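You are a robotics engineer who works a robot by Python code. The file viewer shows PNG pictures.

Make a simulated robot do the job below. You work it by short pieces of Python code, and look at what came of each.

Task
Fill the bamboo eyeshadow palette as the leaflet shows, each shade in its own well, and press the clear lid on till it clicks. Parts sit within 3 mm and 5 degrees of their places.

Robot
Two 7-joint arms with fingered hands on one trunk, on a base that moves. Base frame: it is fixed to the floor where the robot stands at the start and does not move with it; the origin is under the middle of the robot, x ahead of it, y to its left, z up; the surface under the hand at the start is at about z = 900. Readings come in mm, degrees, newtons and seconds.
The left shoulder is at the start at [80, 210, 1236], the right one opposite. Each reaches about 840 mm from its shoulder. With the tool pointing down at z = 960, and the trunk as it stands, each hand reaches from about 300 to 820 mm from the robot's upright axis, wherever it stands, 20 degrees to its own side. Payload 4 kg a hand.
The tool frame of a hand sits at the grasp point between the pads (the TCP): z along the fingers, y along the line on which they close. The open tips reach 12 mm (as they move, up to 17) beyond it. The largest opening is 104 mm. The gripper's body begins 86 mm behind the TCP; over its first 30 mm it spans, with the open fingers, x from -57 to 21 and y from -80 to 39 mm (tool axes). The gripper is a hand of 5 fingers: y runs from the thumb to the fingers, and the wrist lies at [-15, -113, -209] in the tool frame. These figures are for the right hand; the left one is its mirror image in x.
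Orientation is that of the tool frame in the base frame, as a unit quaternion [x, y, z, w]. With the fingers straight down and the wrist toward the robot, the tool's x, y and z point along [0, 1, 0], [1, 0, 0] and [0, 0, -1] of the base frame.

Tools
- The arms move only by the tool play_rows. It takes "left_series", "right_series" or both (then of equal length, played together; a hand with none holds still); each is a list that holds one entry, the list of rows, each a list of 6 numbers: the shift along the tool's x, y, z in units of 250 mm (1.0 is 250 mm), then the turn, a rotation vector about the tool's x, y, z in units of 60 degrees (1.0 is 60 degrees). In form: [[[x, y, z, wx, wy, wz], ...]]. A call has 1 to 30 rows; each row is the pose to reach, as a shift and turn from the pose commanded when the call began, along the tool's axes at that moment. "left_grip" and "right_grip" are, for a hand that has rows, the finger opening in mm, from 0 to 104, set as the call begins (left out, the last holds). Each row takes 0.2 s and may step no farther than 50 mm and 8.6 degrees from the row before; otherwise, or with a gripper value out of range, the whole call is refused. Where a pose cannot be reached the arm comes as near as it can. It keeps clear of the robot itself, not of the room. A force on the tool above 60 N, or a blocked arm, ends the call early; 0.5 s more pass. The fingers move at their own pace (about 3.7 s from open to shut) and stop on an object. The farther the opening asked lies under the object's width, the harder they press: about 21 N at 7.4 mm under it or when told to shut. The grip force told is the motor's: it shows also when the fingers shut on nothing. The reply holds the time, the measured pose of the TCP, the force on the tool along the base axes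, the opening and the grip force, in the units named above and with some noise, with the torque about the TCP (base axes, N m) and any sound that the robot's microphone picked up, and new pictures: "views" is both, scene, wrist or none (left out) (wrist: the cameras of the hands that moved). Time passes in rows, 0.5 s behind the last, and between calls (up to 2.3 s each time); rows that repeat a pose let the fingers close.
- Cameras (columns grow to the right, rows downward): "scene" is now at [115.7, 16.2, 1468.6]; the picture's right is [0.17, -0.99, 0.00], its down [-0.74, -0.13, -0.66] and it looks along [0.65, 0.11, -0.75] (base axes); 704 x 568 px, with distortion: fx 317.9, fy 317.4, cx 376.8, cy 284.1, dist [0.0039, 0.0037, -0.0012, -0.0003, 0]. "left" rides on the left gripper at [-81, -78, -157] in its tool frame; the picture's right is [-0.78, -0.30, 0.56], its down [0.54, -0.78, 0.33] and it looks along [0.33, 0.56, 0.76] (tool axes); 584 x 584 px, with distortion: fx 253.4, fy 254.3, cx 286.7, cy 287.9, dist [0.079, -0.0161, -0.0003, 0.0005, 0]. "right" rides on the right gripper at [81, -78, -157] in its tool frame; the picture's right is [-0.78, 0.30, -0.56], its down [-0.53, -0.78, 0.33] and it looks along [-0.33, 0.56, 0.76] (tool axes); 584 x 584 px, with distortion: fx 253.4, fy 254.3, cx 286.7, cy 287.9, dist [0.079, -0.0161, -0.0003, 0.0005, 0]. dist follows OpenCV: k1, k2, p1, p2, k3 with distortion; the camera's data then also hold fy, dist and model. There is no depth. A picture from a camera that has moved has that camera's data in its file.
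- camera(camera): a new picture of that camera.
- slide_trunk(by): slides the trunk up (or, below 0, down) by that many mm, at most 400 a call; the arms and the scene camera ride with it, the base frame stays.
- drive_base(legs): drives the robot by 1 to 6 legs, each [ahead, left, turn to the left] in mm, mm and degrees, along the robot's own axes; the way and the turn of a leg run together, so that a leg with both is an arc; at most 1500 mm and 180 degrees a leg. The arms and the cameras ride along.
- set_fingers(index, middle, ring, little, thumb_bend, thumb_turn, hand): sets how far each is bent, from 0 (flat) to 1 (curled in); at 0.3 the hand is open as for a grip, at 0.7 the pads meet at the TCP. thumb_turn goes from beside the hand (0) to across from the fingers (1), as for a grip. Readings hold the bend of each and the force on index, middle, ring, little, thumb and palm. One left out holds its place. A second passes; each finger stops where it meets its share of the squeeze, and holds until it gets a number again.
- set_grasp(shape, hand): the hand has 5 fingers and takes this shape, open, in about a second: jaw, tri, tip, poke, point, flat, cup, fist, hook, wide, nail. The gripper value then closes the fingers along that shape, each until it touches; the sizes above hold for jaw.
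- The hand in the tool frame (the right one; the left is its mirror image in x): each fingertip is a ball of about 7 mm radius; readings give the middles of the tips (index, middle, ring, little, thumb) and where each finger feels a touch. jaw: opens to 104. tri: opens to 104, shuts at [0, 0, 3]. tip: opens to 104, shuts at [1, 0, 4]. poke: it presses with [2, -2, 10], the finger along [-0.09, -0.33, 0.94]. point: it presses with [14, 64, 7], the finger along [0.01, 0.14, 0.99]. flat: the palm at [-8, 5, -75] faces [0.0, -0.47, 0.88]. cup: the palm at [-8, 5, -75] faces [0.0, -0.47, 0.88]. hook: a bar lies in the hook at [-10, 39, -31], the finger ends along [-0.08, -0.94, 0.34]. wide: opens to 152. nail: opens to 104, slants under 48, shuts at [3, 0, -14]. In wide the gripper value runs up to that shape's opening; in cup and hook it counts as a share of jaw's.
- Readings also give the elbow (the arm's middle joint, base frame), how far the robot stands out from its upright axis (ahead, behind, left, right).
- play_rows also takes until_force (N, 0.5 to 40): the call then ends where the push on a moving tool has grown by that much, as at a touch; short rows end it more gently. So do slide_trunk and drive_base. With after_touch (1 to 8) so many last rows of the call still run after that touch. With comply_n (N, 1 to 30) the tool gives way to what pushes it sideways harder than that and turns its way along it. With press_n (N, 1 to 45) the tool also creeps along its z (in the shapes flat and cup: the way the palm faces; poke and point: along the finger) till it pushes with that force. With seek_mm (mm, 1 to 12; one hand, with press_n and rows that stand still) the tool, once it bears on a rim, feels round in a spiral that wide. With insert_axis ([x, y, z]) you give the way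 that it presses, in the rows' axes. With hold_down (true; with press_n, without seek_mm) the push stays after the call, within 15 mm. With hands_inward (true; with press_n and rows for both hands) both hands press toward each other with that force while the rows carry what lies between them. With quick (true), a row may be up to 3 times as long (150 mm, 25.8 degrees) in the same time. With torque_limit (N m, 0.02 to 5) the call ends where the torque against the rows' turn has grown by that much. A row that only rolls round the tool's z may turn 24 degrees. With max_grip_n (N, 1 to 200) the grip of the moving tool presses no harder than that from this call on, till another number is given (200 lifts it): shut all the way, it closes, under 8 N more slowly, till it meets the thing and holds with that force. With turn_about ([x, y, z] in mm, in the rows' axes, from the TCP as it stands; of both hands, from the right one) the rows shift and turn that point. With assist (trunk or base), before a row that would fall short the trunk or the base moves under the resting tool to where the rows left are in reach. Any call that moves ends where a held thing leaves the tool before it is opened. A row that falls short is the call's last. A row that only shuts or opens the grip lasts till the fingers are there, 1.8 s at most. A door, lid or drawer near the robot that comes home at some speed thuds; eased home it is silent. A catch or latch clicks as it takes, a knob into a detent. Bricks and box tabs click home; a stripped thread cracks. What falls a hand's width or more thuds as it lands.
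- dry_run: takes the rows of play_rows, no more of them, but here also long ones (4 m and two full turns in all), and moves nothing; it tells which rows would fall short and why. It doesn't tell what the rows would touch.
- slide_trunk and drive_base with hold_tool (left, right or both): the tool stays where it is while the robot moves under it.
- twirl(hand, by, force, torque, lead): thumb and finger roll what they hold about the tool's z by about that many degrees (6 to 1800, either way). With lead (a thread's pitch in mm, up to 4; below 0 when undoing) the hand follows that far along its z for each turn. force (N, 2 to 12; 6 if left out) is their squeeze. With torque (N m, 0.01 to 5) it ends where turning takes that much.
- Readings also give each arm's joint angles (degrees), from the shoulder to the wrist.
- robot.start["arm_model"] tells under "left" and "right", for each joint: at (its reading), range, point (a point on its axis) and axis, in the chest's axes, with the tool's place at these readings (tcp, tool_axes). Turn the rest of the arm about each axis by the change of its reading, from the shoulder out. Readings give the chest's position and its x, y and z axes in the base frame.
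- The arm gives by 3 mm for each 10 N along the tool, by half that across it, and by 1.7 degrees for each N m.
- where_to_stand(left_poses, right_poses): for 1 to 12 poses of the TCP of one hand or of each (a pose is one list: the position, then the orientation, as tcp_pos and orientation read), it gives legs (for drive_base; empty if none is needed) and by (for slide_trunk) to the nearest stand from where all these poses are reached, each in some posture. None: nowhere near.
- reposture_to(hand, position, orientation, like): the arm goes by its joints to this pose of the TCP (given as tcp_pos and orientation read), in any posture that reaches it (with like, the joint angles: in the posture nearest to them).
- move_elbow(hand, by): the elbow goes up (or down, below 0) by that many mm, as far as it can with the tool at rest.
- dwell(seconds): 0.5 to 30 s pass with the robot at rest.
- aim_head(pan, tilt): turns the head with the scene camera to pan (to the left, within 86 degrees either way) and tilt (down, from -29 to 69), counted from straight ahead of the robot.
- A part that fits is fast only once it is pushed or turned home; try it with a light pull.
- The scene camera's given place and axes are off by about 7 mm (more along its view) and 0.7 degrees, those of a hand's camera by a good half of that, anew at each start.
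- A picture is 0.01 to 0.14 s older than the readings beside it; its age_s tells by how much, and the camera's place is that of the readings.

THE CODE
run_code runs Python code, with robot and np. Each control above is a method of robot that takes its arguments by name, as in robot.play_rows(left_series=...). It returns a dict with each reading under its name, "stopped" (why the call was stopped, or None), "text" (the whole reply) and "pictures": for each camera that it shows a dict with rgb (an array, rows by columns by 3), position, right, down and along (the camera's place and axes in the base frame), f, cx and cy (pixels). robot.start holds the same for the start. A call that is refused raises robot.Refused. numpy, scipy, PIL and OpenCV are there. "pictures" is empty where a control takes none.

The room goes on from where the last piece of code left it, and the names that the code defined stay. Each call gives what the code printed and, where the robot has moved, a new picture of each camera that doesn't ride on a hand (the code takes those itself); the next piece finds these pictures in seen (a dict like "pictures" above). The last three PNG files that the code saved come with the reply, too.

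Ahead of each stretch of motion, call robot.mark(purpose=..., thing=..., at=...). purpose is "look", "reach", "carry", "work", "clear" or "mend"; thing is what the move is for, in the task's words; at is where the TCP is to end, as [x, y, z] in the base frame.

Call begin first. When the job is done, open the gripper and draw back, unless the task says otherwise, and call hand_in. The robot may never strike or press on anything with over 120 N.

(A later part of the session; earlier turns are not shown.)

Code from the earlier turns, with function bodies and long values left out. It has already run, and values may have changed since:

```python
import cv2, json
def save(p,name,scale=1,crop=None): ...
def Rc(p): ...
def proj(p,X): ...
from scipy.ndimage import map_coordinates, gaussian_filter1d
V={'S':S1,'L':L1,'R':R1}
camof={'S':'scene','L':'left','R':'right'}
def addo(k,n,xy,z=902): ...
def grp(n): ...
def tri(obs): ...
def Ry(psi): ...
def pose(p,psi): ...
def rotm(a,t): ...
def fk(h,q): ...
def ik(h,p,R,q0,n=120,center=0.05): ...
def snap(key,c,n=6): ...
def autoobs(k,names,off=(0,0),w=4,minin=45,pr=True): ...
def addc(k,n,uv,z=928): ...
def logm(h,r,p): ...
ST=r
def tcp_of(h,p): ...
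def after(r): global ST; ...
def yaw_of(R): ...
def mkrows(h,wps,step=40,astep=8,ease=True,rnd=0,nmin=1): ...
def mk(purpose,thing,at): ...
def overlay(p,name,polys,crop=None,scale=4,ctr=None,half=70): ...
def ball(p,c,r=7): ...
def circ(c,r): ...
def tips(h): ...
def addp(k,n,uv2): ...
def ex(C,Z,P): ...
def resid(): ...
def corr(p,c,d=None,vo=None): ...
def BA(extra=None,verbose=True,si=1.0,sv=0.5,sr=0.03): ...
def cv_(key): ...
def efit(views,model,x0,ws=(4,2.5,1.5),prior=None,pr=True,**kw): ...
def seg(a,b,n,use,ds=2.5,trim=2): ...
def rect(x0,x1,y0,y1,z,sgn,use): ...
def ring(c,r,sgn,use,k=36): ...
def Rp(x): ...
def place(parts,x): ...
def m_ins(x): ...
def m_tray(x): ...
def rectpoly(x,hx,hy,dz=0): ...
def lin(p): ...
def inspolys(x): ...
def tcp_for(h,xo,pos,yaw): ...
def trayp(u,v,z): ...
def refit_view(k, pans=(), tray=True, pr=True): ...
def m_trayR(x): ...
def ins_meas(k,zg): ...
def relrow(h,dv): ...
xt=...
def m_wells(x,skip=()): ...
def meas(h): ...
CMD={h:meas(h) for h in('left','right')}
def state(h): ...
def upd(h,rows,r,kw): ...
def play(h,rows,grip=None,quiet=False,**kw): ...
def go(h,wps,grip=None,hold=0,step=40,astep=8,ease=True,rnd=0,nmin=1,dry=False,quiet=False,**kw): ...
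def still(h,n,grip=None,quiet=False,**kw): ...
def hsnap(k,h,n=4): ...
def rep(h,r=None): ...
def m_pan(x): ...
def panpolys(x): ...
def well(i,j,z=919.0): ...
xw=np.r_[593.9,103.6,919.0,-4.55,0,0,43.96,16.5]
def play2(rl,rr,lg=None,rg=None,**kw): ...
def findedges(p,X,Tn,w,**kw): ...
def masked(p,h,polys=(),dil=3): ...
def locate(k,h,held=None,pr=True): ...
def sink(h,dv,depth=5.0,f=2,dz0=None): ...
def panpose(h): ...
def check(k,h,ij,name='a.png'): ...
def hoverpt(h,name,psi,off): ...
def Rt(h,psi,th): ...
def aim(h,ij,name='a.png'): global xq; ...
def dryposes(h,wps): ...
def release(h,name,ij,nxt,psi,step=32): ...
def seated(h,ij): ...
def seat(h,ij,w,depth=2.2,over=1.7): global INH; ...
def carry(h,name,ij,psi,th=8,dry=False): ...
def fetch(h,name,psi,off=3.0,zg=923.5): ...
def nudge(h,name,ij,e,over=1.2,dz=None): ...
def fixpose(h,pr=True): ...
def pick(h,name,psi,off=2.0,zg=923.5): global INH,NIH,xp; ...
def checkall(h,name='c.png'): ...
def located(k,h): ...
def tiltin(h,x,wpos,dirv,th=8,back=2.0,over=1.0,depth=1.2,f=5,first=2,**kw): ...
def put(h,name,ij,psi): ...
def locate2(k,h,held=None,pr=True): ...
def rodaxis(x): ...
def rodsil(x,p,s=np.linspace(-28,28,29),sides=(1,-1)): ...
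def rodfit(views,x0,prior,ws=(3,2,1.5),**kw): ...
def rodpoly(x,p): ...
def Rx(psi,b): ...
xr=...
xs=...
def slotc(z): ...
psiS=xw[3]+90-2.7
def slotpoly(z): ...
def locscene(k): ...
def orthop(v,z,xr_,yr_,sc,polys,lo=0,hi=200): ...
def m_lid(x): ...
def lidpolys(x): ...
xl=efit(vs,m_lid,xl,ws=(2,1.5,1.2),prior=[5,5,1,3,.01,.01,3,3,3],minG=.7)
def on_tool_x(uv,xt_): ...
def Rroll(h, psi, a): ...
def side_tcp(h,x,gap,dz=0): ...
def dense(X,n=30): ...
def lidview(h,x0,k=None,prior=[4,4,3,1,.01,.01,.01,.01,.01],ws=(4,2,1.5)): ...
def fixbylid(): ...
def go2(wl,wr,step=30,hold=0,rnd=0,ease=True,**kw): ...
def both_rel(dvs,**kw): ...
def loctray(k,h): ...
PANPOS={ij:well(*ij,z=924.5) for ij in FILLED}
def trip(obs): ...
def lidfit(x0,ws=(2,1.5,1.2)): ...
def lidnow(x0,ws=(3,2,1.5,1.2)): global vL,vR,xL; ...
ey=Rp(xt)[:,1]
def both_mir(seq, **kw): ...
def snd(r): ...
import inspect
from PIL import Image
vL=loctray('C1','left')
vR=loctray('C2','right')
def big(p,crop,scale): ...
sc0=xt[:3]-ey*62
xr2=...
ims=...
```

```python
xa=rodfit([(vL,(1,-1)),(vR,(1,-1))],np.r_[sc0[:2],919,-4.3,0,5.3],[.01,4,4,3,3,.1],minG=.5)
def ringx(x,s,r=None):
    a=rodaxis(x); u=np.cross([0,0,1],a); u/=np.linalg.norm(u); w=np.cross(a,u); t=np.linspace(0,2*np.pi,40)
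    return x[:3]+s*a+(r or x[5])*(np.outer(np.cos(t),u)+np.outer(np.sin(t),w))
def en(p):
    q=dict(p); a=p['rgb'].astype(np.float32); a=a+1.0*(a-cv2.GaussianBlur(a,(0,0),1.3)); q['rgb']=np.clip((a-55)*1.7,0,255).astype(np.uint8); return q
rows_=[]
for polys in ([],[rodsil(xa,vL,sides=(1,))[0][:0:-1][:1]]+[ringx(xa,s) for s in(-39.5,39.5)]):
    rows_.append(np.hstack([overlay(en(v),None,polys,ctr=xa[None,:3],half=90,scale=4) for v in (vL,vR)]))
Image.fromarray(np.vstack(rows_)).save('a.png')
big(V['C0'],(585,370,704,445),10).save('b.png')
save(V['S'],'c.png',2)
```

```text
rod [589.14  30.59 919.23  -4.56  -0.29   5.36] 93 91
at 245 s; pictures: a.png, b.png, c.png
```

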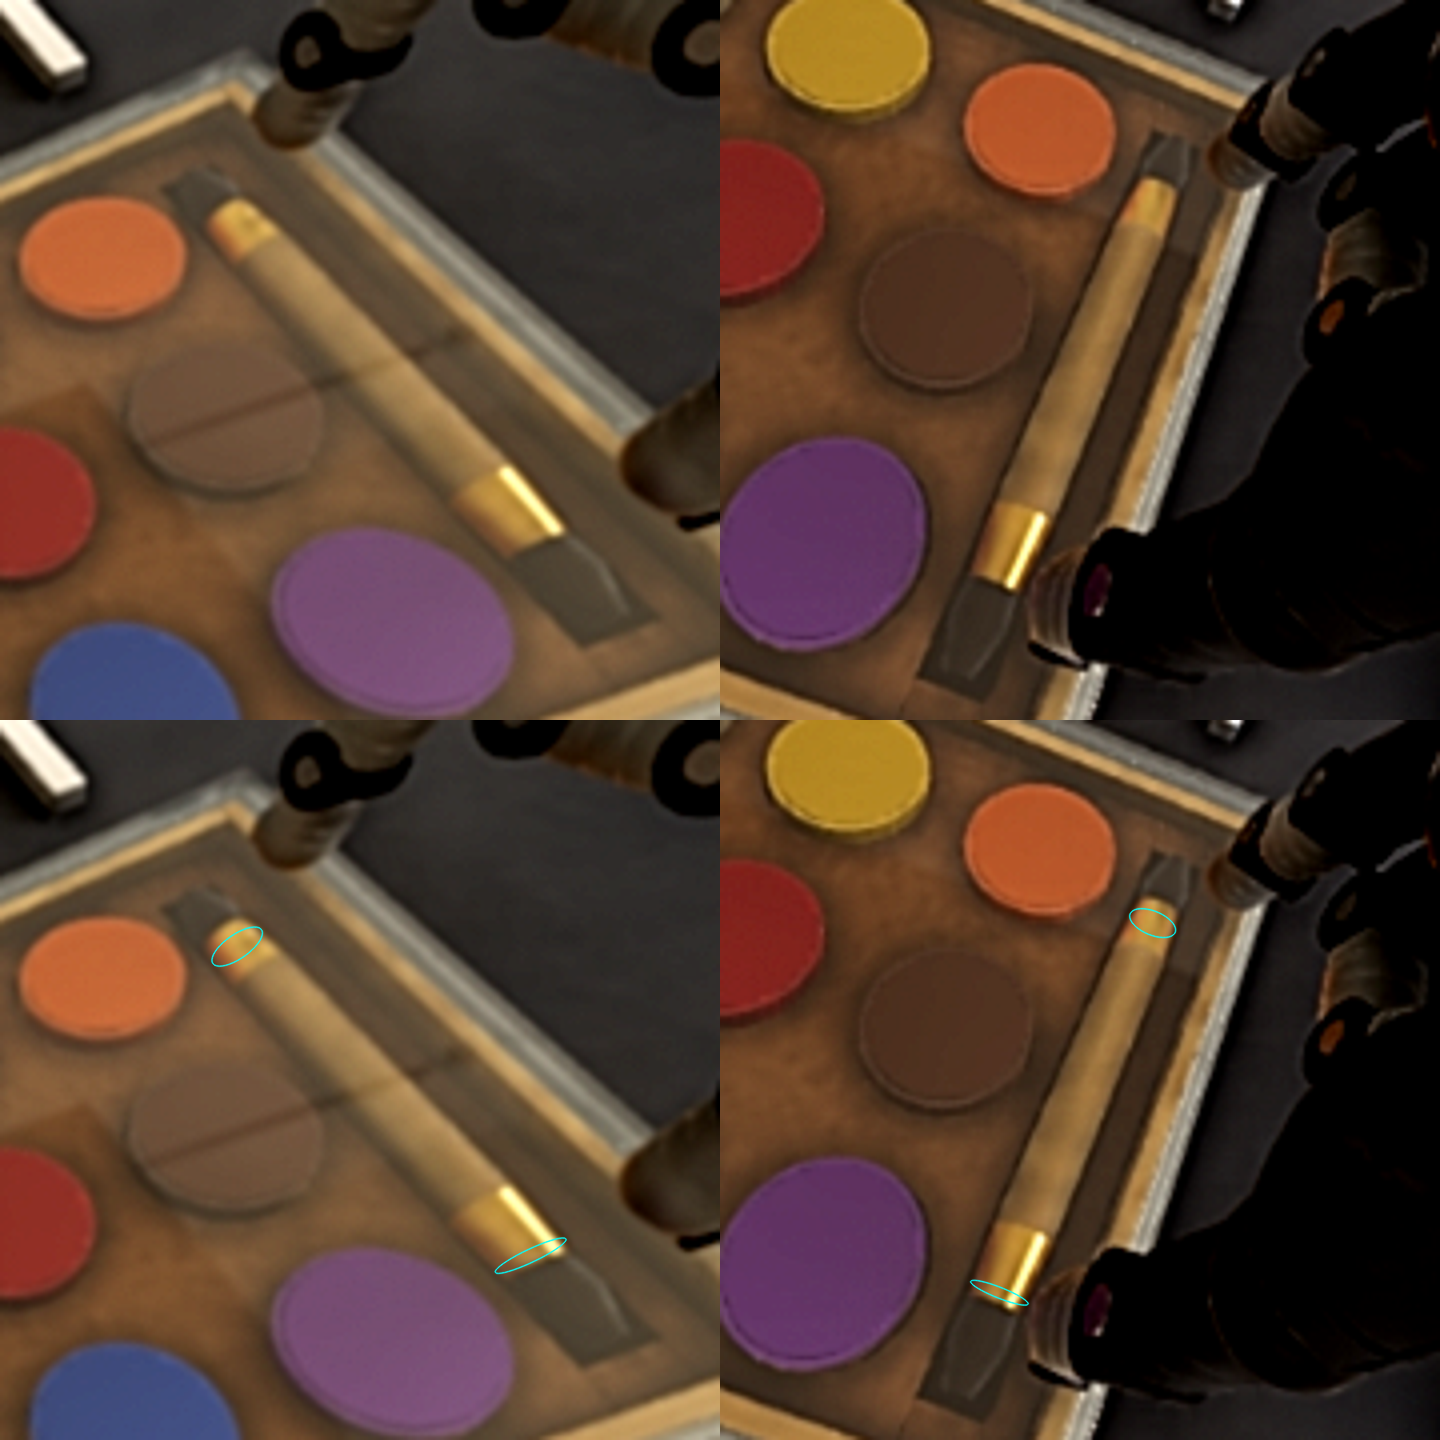

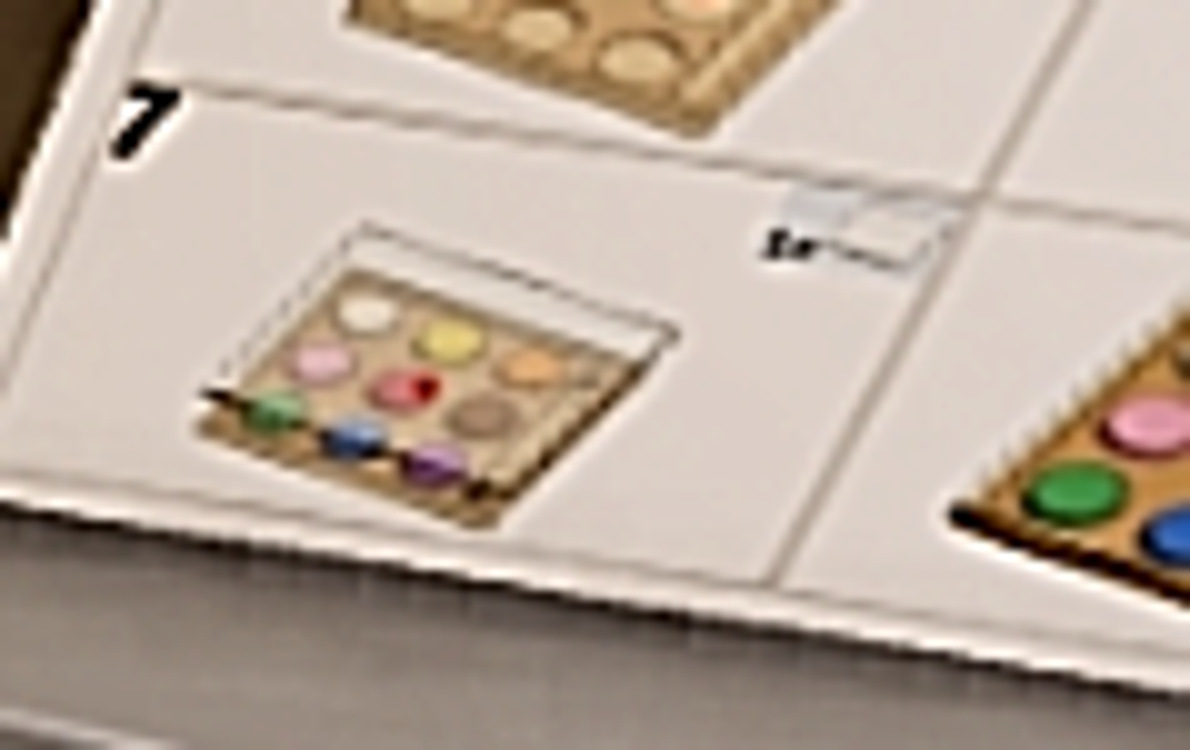

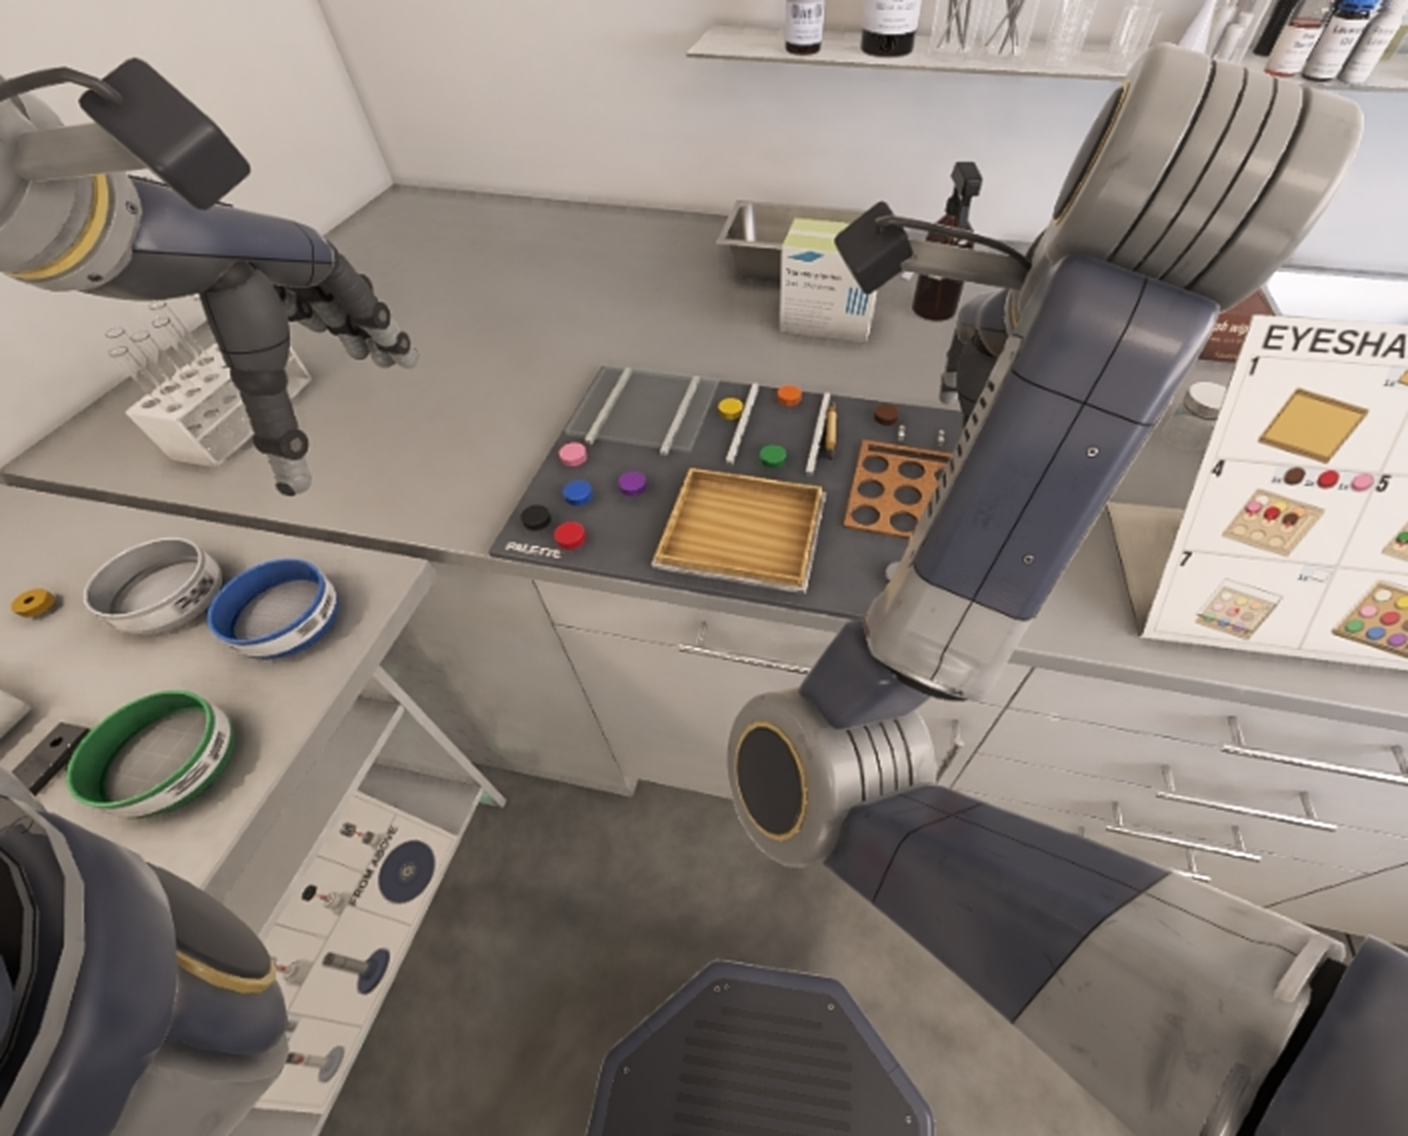

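```python
from PIL import ImageDraw
def prof(p,x,hx,hy,side,z0,srange,us):
    R=Rp(x); nrm={'far':[1,0],'near':[-1,0],'left':[0,1],'right':[0,-1]}[side]; n_=R@np.r_[nrm,0]; t_=R@np.r_[-nrm[1],nrm[0],0]
    half=hx if nrm[0] else hy; c0=np.r_[x[:2],z0]+n_*half
    ss=np.linspace(*srange,150); g=p['rgb'].astype(float); out=[]
    for u in us:
        uv=proj(p,c0+u*n_+np.outer(ss,t_)); out.append([map_coordinates(g[:,:,k],[uv[:,1],uv[:,0]],order=1).mean() for k in range(3)])
    d=c0-p['position']; return np.array(out),(d@n_)/(-d[2])
def plot(curves,name):
    W_,H_=1200,300; im=Image.new('RGB',(W_,H_*len(curves)),'white'); d=ImageDraw.Draw(im)
    for i,(us,Y,lab) in enumerate(curves):
        X=(us-us[0])/(us[-1]-us[0])*(W_-20)+10; lo,hi=Y.min(),Y.max()
        for u in range(int(us[0]),int(us[-1])+1):
            xx=(u-us[0])/(us[-1]-us[0])*(W_-20)+10; d.line([(xx,i*H_+15),(xx,(i+1)*H_-15)],fill=(220,220,220)); d.text((xx,(i+1)*H_-14),str(u),fill='black')
        for k,col in enumerate(('red','green','blue')): d.line(list(zip(X,(i+1)*H_-20-(Y[:,k]-lo)/(hi-lo)*(H_-40))),fill=col,width=2)
        d.text((10,i*H_+2),lab,fill='black')
    im.save(name)
us=np.arange(-10,14.01,.1); cv=[]
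for v,nm,side,sr in((vR,'R','far',(-40,50)),(vR,'R','left',(-25,25)),(vL,'L','far',(-50,40)),(vR,'R','near',(-30,60))):
    Y,tn=prof(v,xt,70.1,80.1,side,926.5,sr,us); cv.append((us,Y,f'{nm} {side} tan {tn:.3f} (u from tray outer rim)'))
plot(cv,'a.png')
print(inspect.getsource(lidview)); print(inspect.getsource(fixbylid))
Image.fromarray(np.vstack([np.hstack([V[k]['rgb'] for k in ks]) for ks in (('W1','W2','L31'),('B1','B2','lvright'))])).save('b.png')
```

```text
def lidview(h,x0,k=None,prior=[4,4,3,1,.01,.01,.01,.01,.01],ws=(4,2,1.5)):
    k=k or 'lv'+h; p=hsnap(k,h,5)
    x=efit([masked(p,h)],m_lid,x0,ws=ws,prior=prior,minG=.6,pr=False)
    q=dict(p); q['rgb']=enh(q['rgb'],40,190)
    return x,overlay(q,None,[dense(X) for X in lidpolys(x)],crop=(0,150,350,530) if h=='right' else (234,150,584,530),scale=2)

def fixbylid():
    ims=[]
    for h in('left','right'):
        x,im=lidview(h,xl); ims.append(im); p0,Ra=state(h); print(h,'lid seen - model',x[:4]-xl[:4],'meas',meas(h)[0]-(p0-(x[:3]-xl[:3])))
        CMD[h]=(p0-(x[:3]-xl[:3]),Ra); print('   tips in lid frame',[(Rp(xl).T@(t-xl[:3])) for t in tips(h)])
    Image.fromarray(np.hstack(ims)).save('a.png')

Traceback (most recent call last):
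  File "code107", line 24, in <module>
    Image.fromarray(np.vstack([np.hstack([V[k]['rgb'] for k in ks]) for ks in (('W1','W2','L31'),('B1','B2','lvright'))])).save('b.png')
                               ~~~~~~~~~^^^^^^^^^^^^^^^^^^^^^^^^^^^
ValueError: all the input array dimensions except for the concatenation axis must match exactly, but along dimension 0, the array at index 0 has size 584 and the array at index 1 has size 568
at 245 s; pictures: a.png
```

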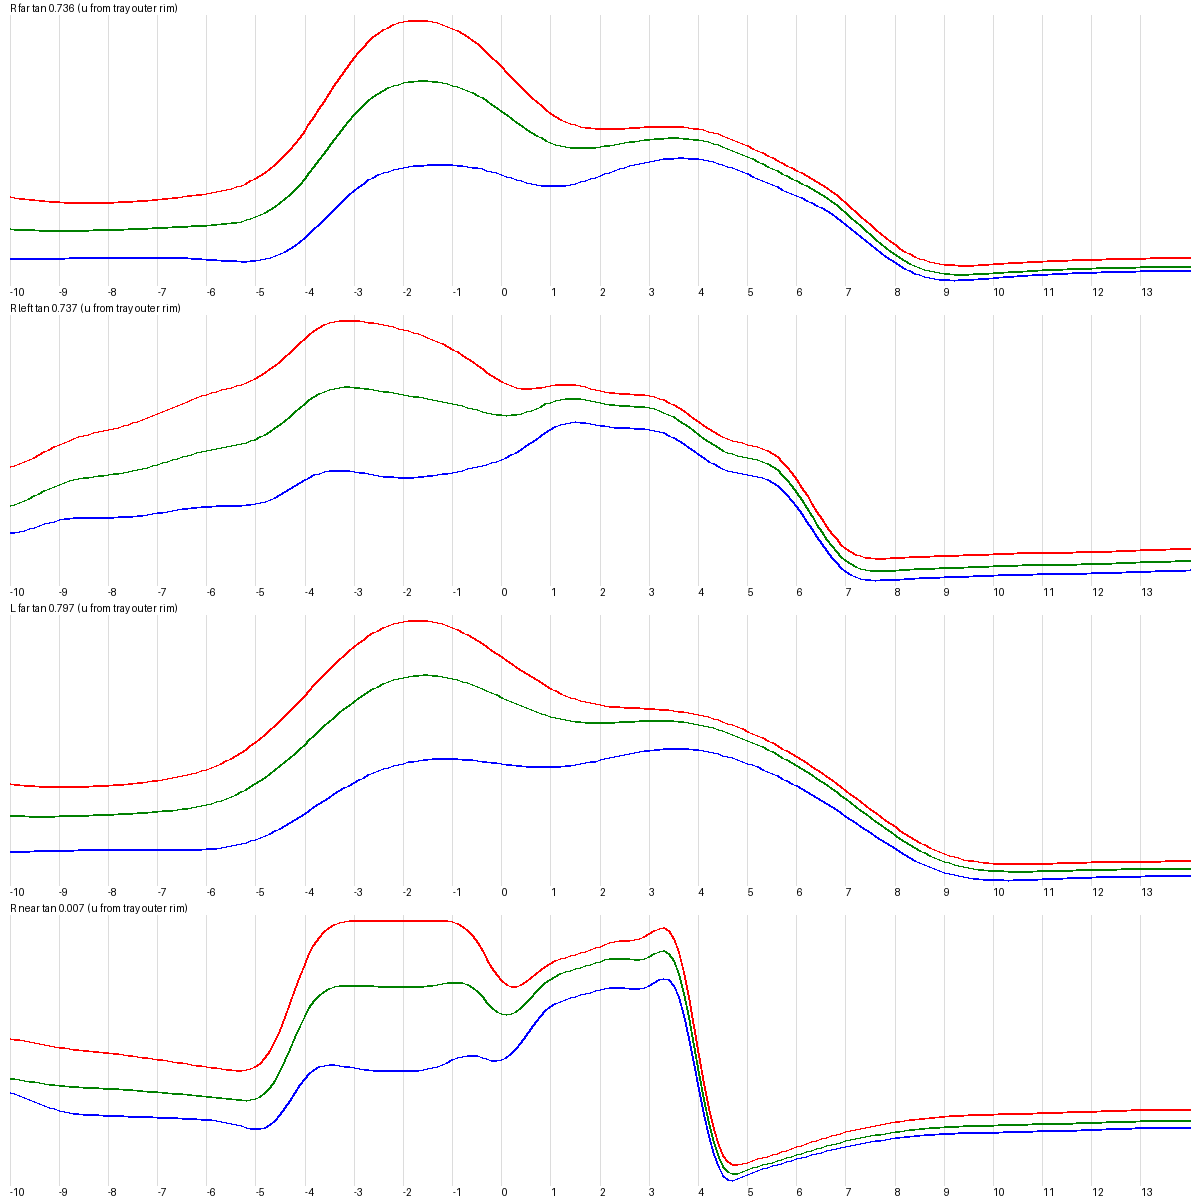

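```python
print({k:(camof[k],cv_(k)['position']) for k in ('W1','W2','B1','B2','lvleft','lvright','L31','L30','A13')})
us=np.arange(-10,14.01,.1); cv=[]
for k,h in (('lvright','right'),('lvleft','left')):
    p=cv_(k); x=efit([masked(p,h)],m_lid,xl,ws=(4,2,1.5),prior=[4,4,3,1,.01,.01,.01,.01,.01],minG=.6)
    for side,sr in ((('far',(-30,30)),('left',(-25,25)),('near',(-30,30)),('right',(-20,20))) if h=='right' else (('near',(-30,30)),)):
        Y,tn=prof(p,x,x[6],x[7],side,x[2],sr,us); cv.append((us,Y,f'{k} {side} tan {tn:.3f} (u from lid bottom outer)'))
plot(cv,'a.png')
big(V['lvright'],(0,170,320,510),4).save('b.png'); big(V['B2'],(0,170,320,510),4).save('c.png')
```

```text
{'W1': ('right', array([ 505.45,  -40.98, 1103.85])), 'W2': ('scene', array([ 297.37,   14.64, 1521.08])), 'B1': ('left', array([ 713.24,  332.01, 1122.17])), 'B2': ('right', array([ 708.5 ,  181.99, 1118.14])), 'lvleft': ('left', array([ 712.26,  321.9 , 1117.68])), 'lvright': ('right', array([ 710.1 ,  190.01, 1115.95])), 'L31': ('left', array([ 680.88,  209.68, 1204.85])), 'L30': ('left', array([ 680.98,  209.68, 1204.75])), 'A13': ('right', array([ 505.41,  -41.1 , 1103.78]))}
fit [784.49 248.6  922.28  -3.76  -0.     0.    72.9   83.2    8.  ] sd [0.03 0.05 0.1  0.04 0.01 0.01 0.01 0.01 0.01] n 114 inl 73
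fit [786.8  250.09 921.11  -3.5    0.     0.    72.9   83.2    8.  ] sd [0.03 0.05 0.12 0.04 0.01 0.01 0.01 0.01 0.01] n 112 inl 89
at 245 s; pictures: a.png, b.png, c.png
```

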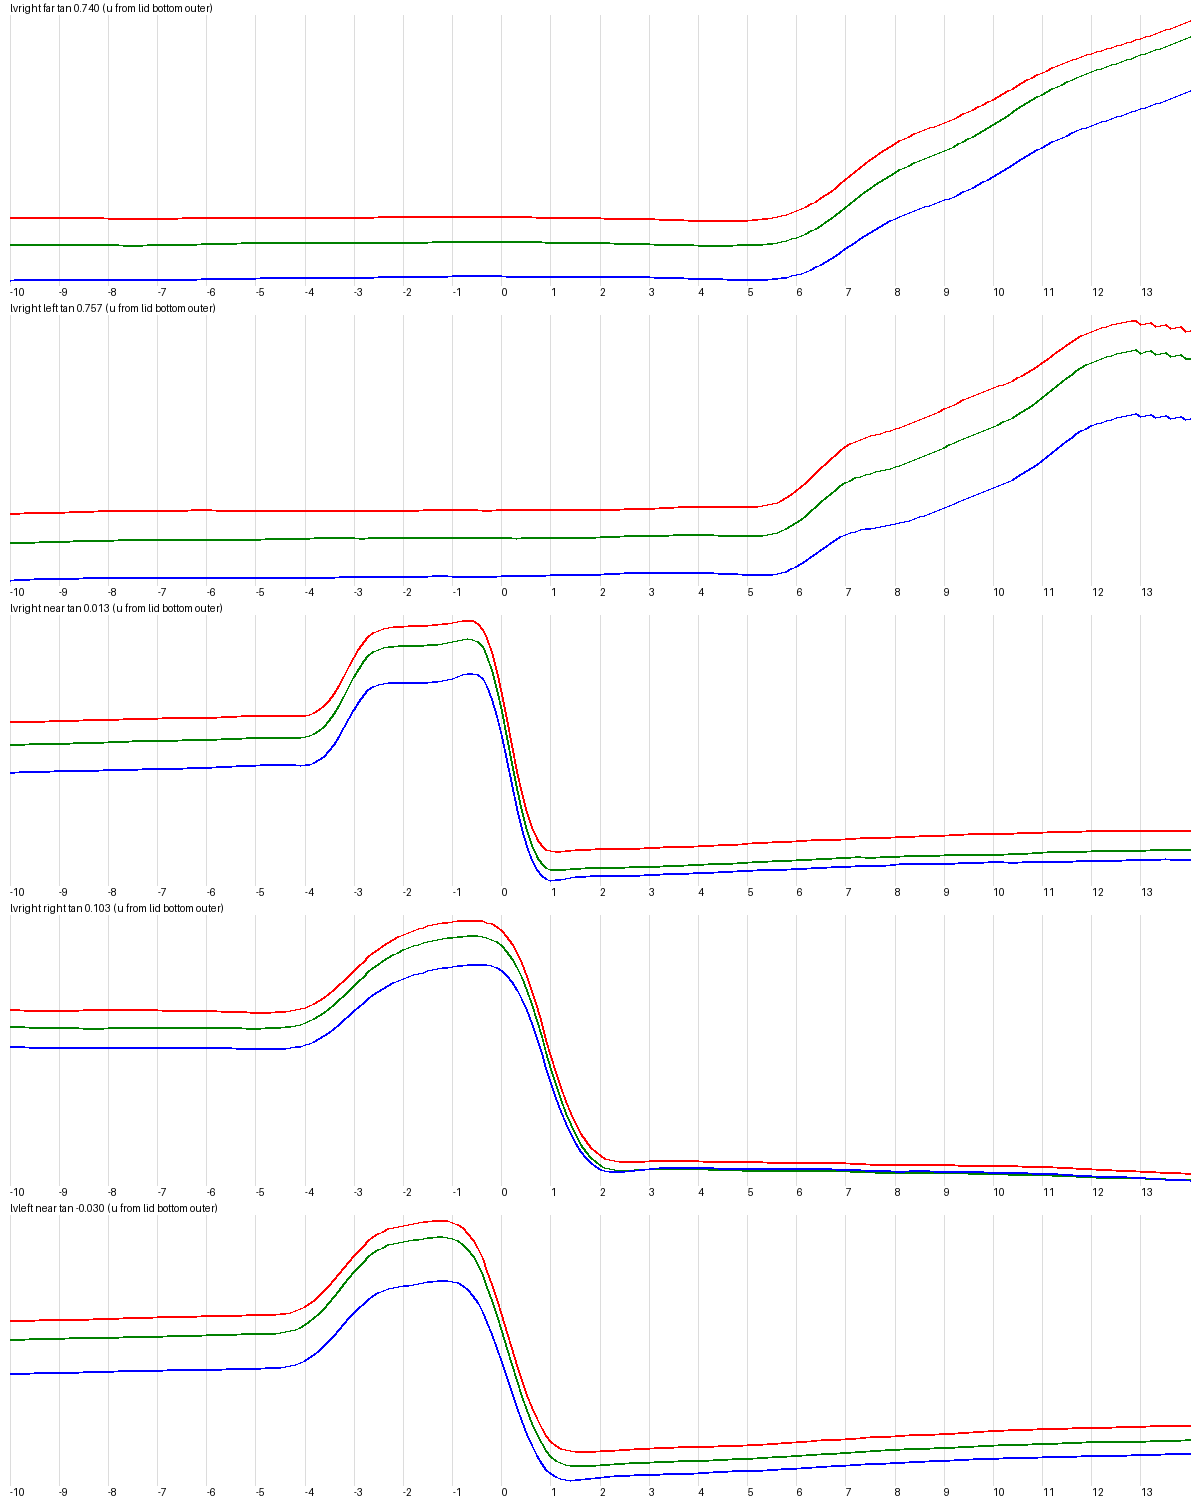

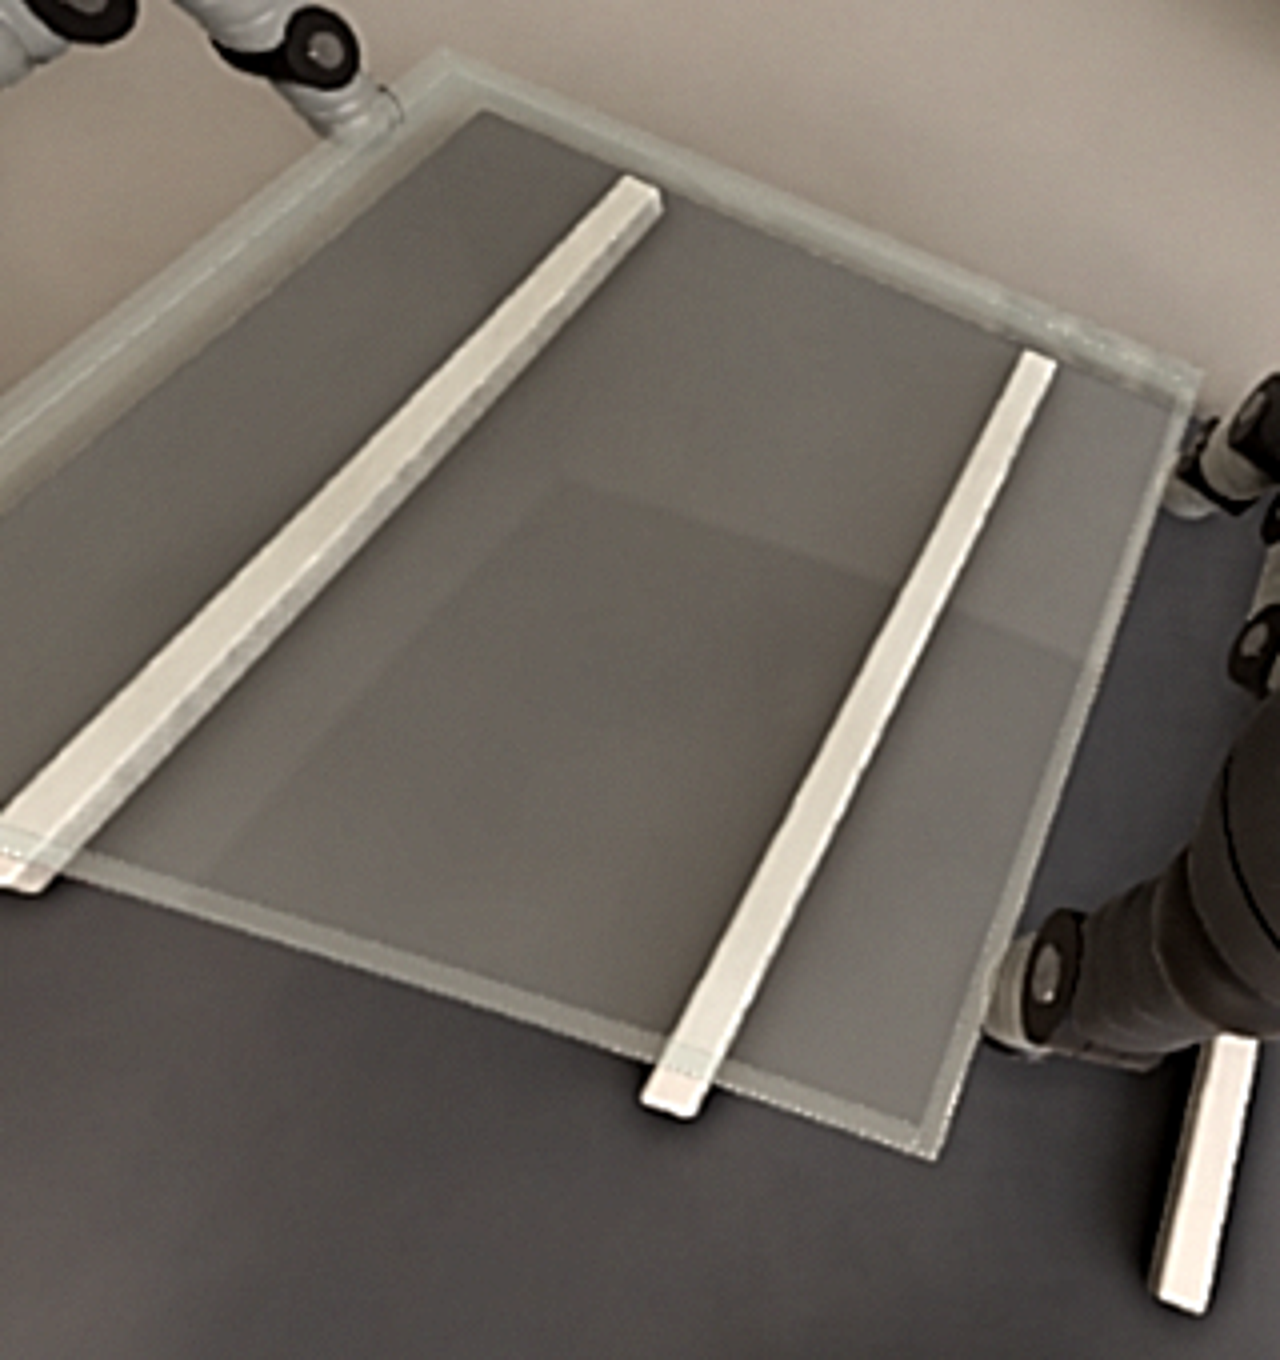

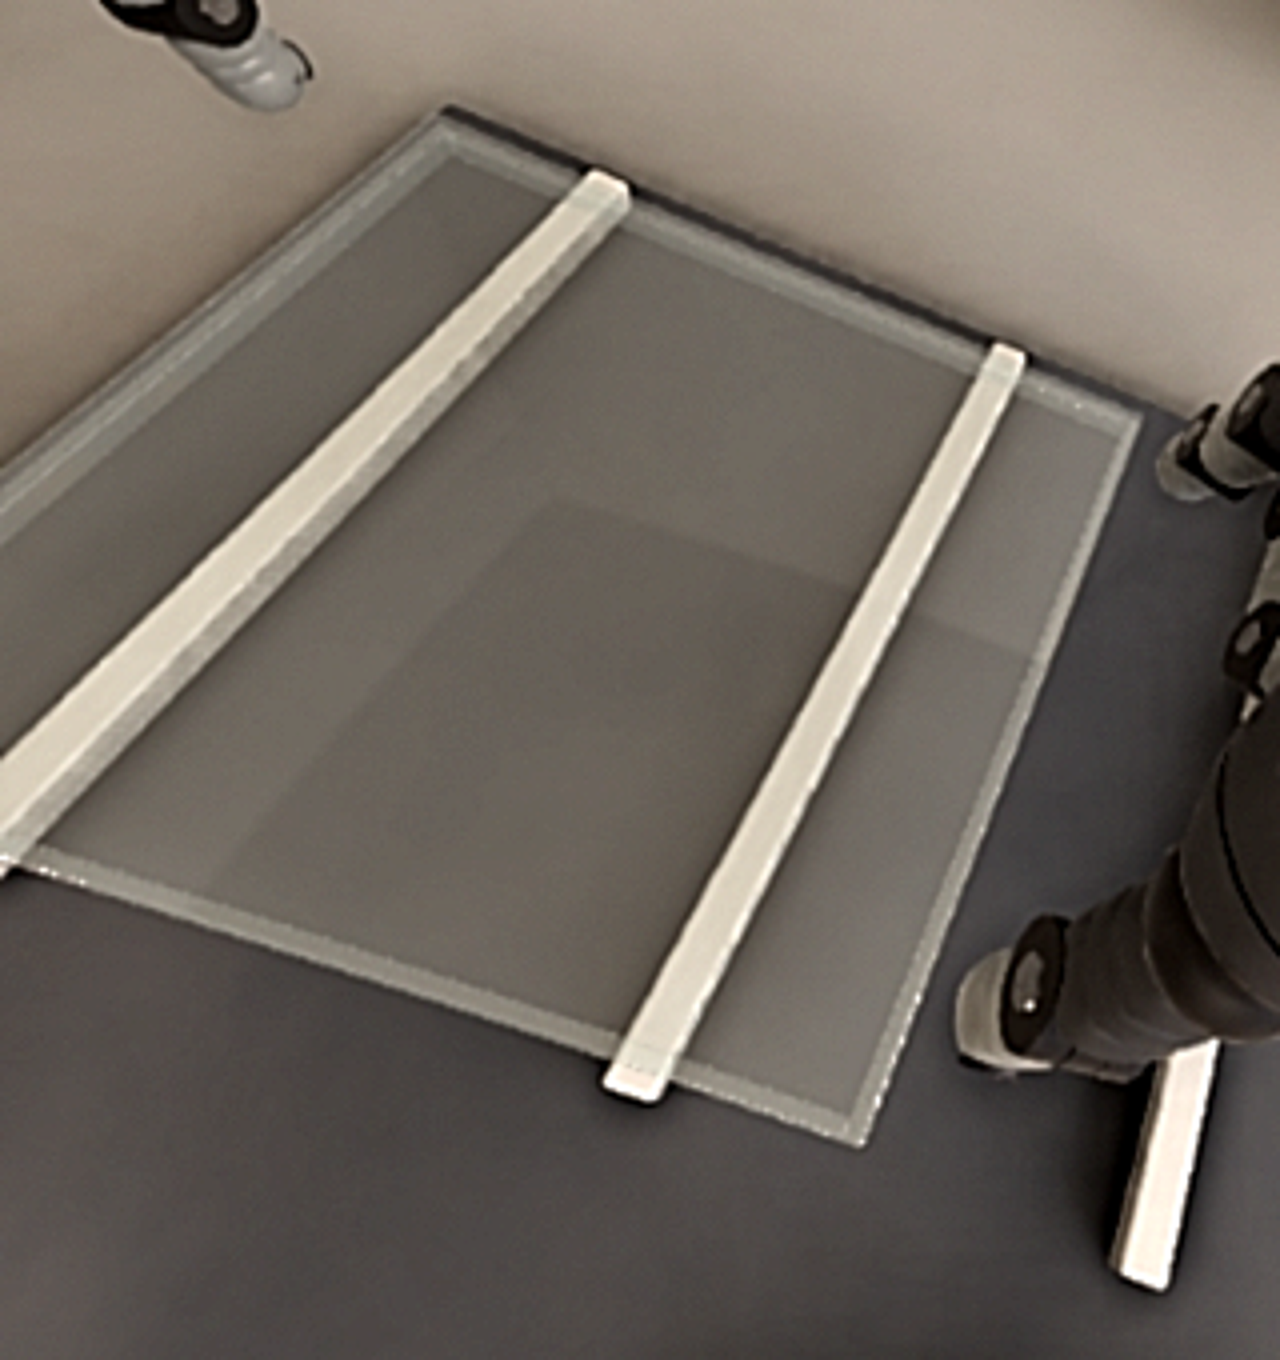

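```python
us=np.arange(-10,14.01,.1); cv=[]
for k,h,sides in (('B2','right',(('far',(-35,10)),('left',(-25,25)),('near',(-30,30)),('right',(-20,20)))),('B1','left',(('right',(-25,25)),))):
    p=cv_(k); x=efit([masked(p,h)],m_lid,xl,ws=(3,2,1.5),prior=[3,3,.5,1,.01,.01,.01,.01,.01],minG=.6)
    for side,sr in sides:
        Y,tn=prof(p,x,x[6],x[7],side,x[2],sr,us); cv.append((us,Y,f'{k} {side} tan {tn:.3f} (u from lid bottom outer)'))
plot(cv,'a.png')
big(V['B2'],(60,180,190,260),10).save('b.png'); big(V['B2'],(200,240,300,320),10).save('c.png')
```

```text
fit [783.7  249.75 919.28  -4.4    0.     0.    72.9   83.2    8.  ] sd [0.03 0.04 0.06 0.03 0.01 0.01 0.01 0.01 0.01] n 139 inl 132
fit [785.54 251.71 917.92  -4.33   0.     0.    72.9   83.2    8.  ] sd [0.03 0.04 0.07 0.03 0.01 0.01 0.01 0.01 0.01] n 150 inl 139
at 245 s; pictures: a.png, b.png, c.png
```

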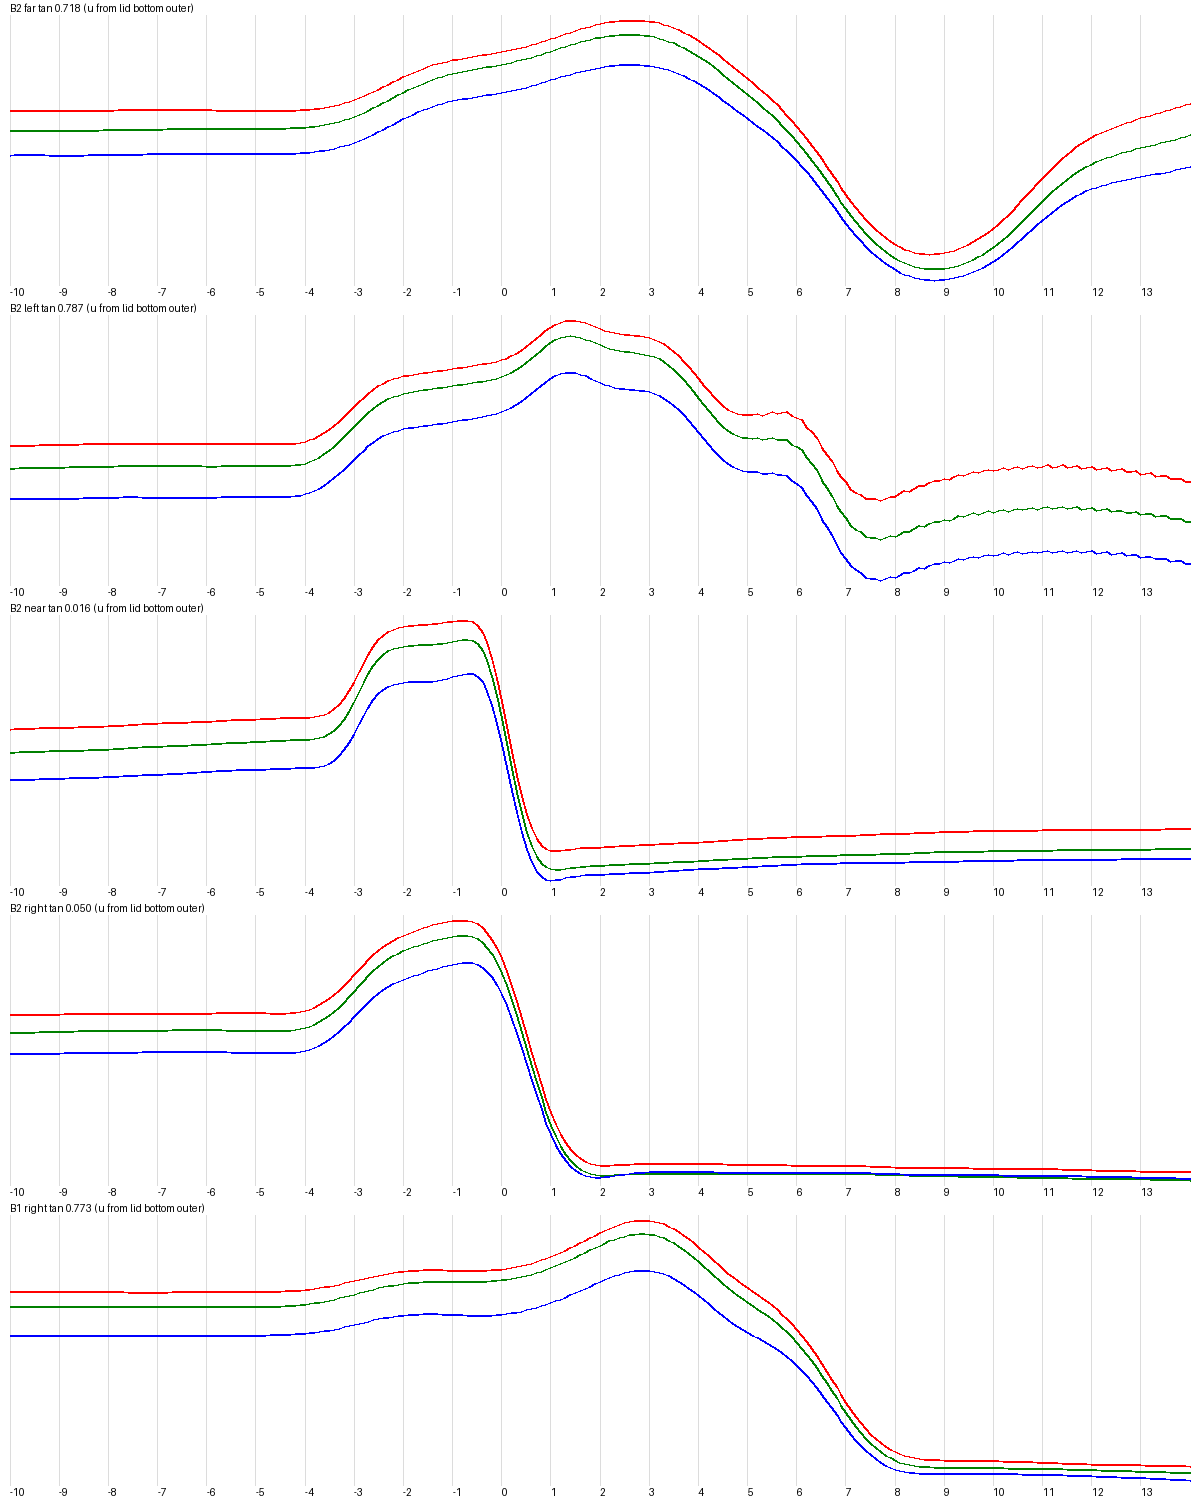

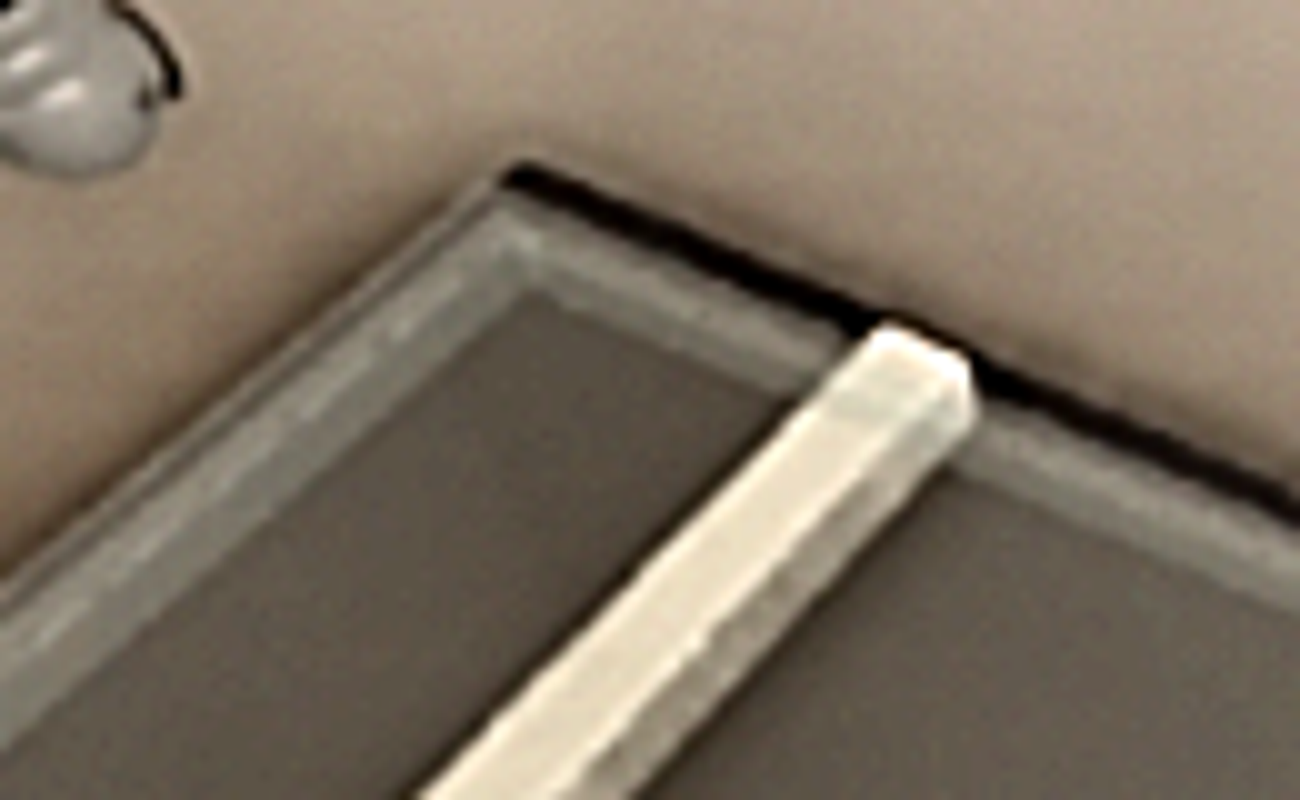

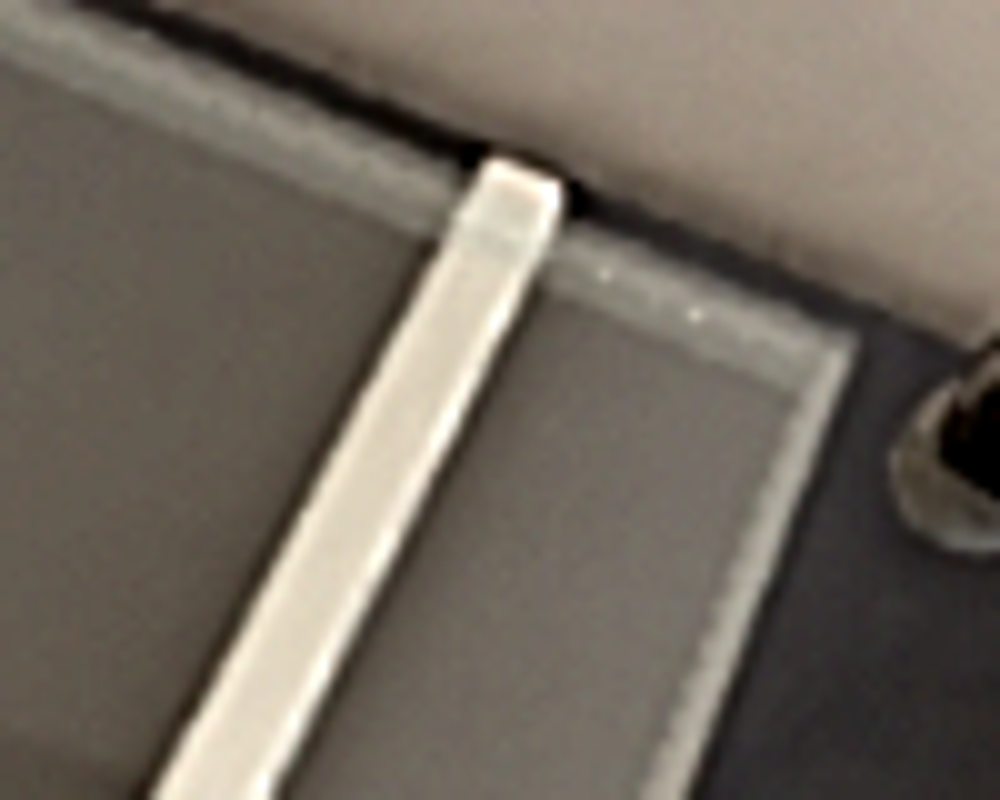

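```python
us=np.arange(-10,14.01,.1); cv=[]
for v,nm,side,sr in ((vR,'R','left',(-25,25)),(vL,'L','right',(-25,25)),(vR,'R','right',(-20,30)),(vL,'L','left',(-30,20)),(vL,'L','near',(-60,30))):
    Y,tn=prof(v,xt,70.1,80.1,side,926.5,sr,us); cv.append((us,Y,f'{nm} {side} tan {tn:.3f} (u from tray outer rim)'))
plot(cv,'a.png')
vW=loctray('W1','right'); cv=[]
for v,nm,side,sr in ((vW,'nolid','left',(-25,25)),(vW,'nolid','near',(-25,25)),(vW,'nolid','right',(-20,30)),(vW,'nolid','far',(-30,20))):
    Y,tn=prof(v,xt,70.1,80.1,side,926.5,sr,us); cv.append((us,Y,f'{nm} {side} tan {tn:.3f} (u from tray outer rim)'))
plot(cv,'b.png'); big(V['W1'],(0,150,350,530),3).save('c.png')
```

```text
right view shift [ 0.32 -0.47  0.2  -0.1   0.04  0.  ]
at 245 s; pictures: a.png, b.png, c.png
```

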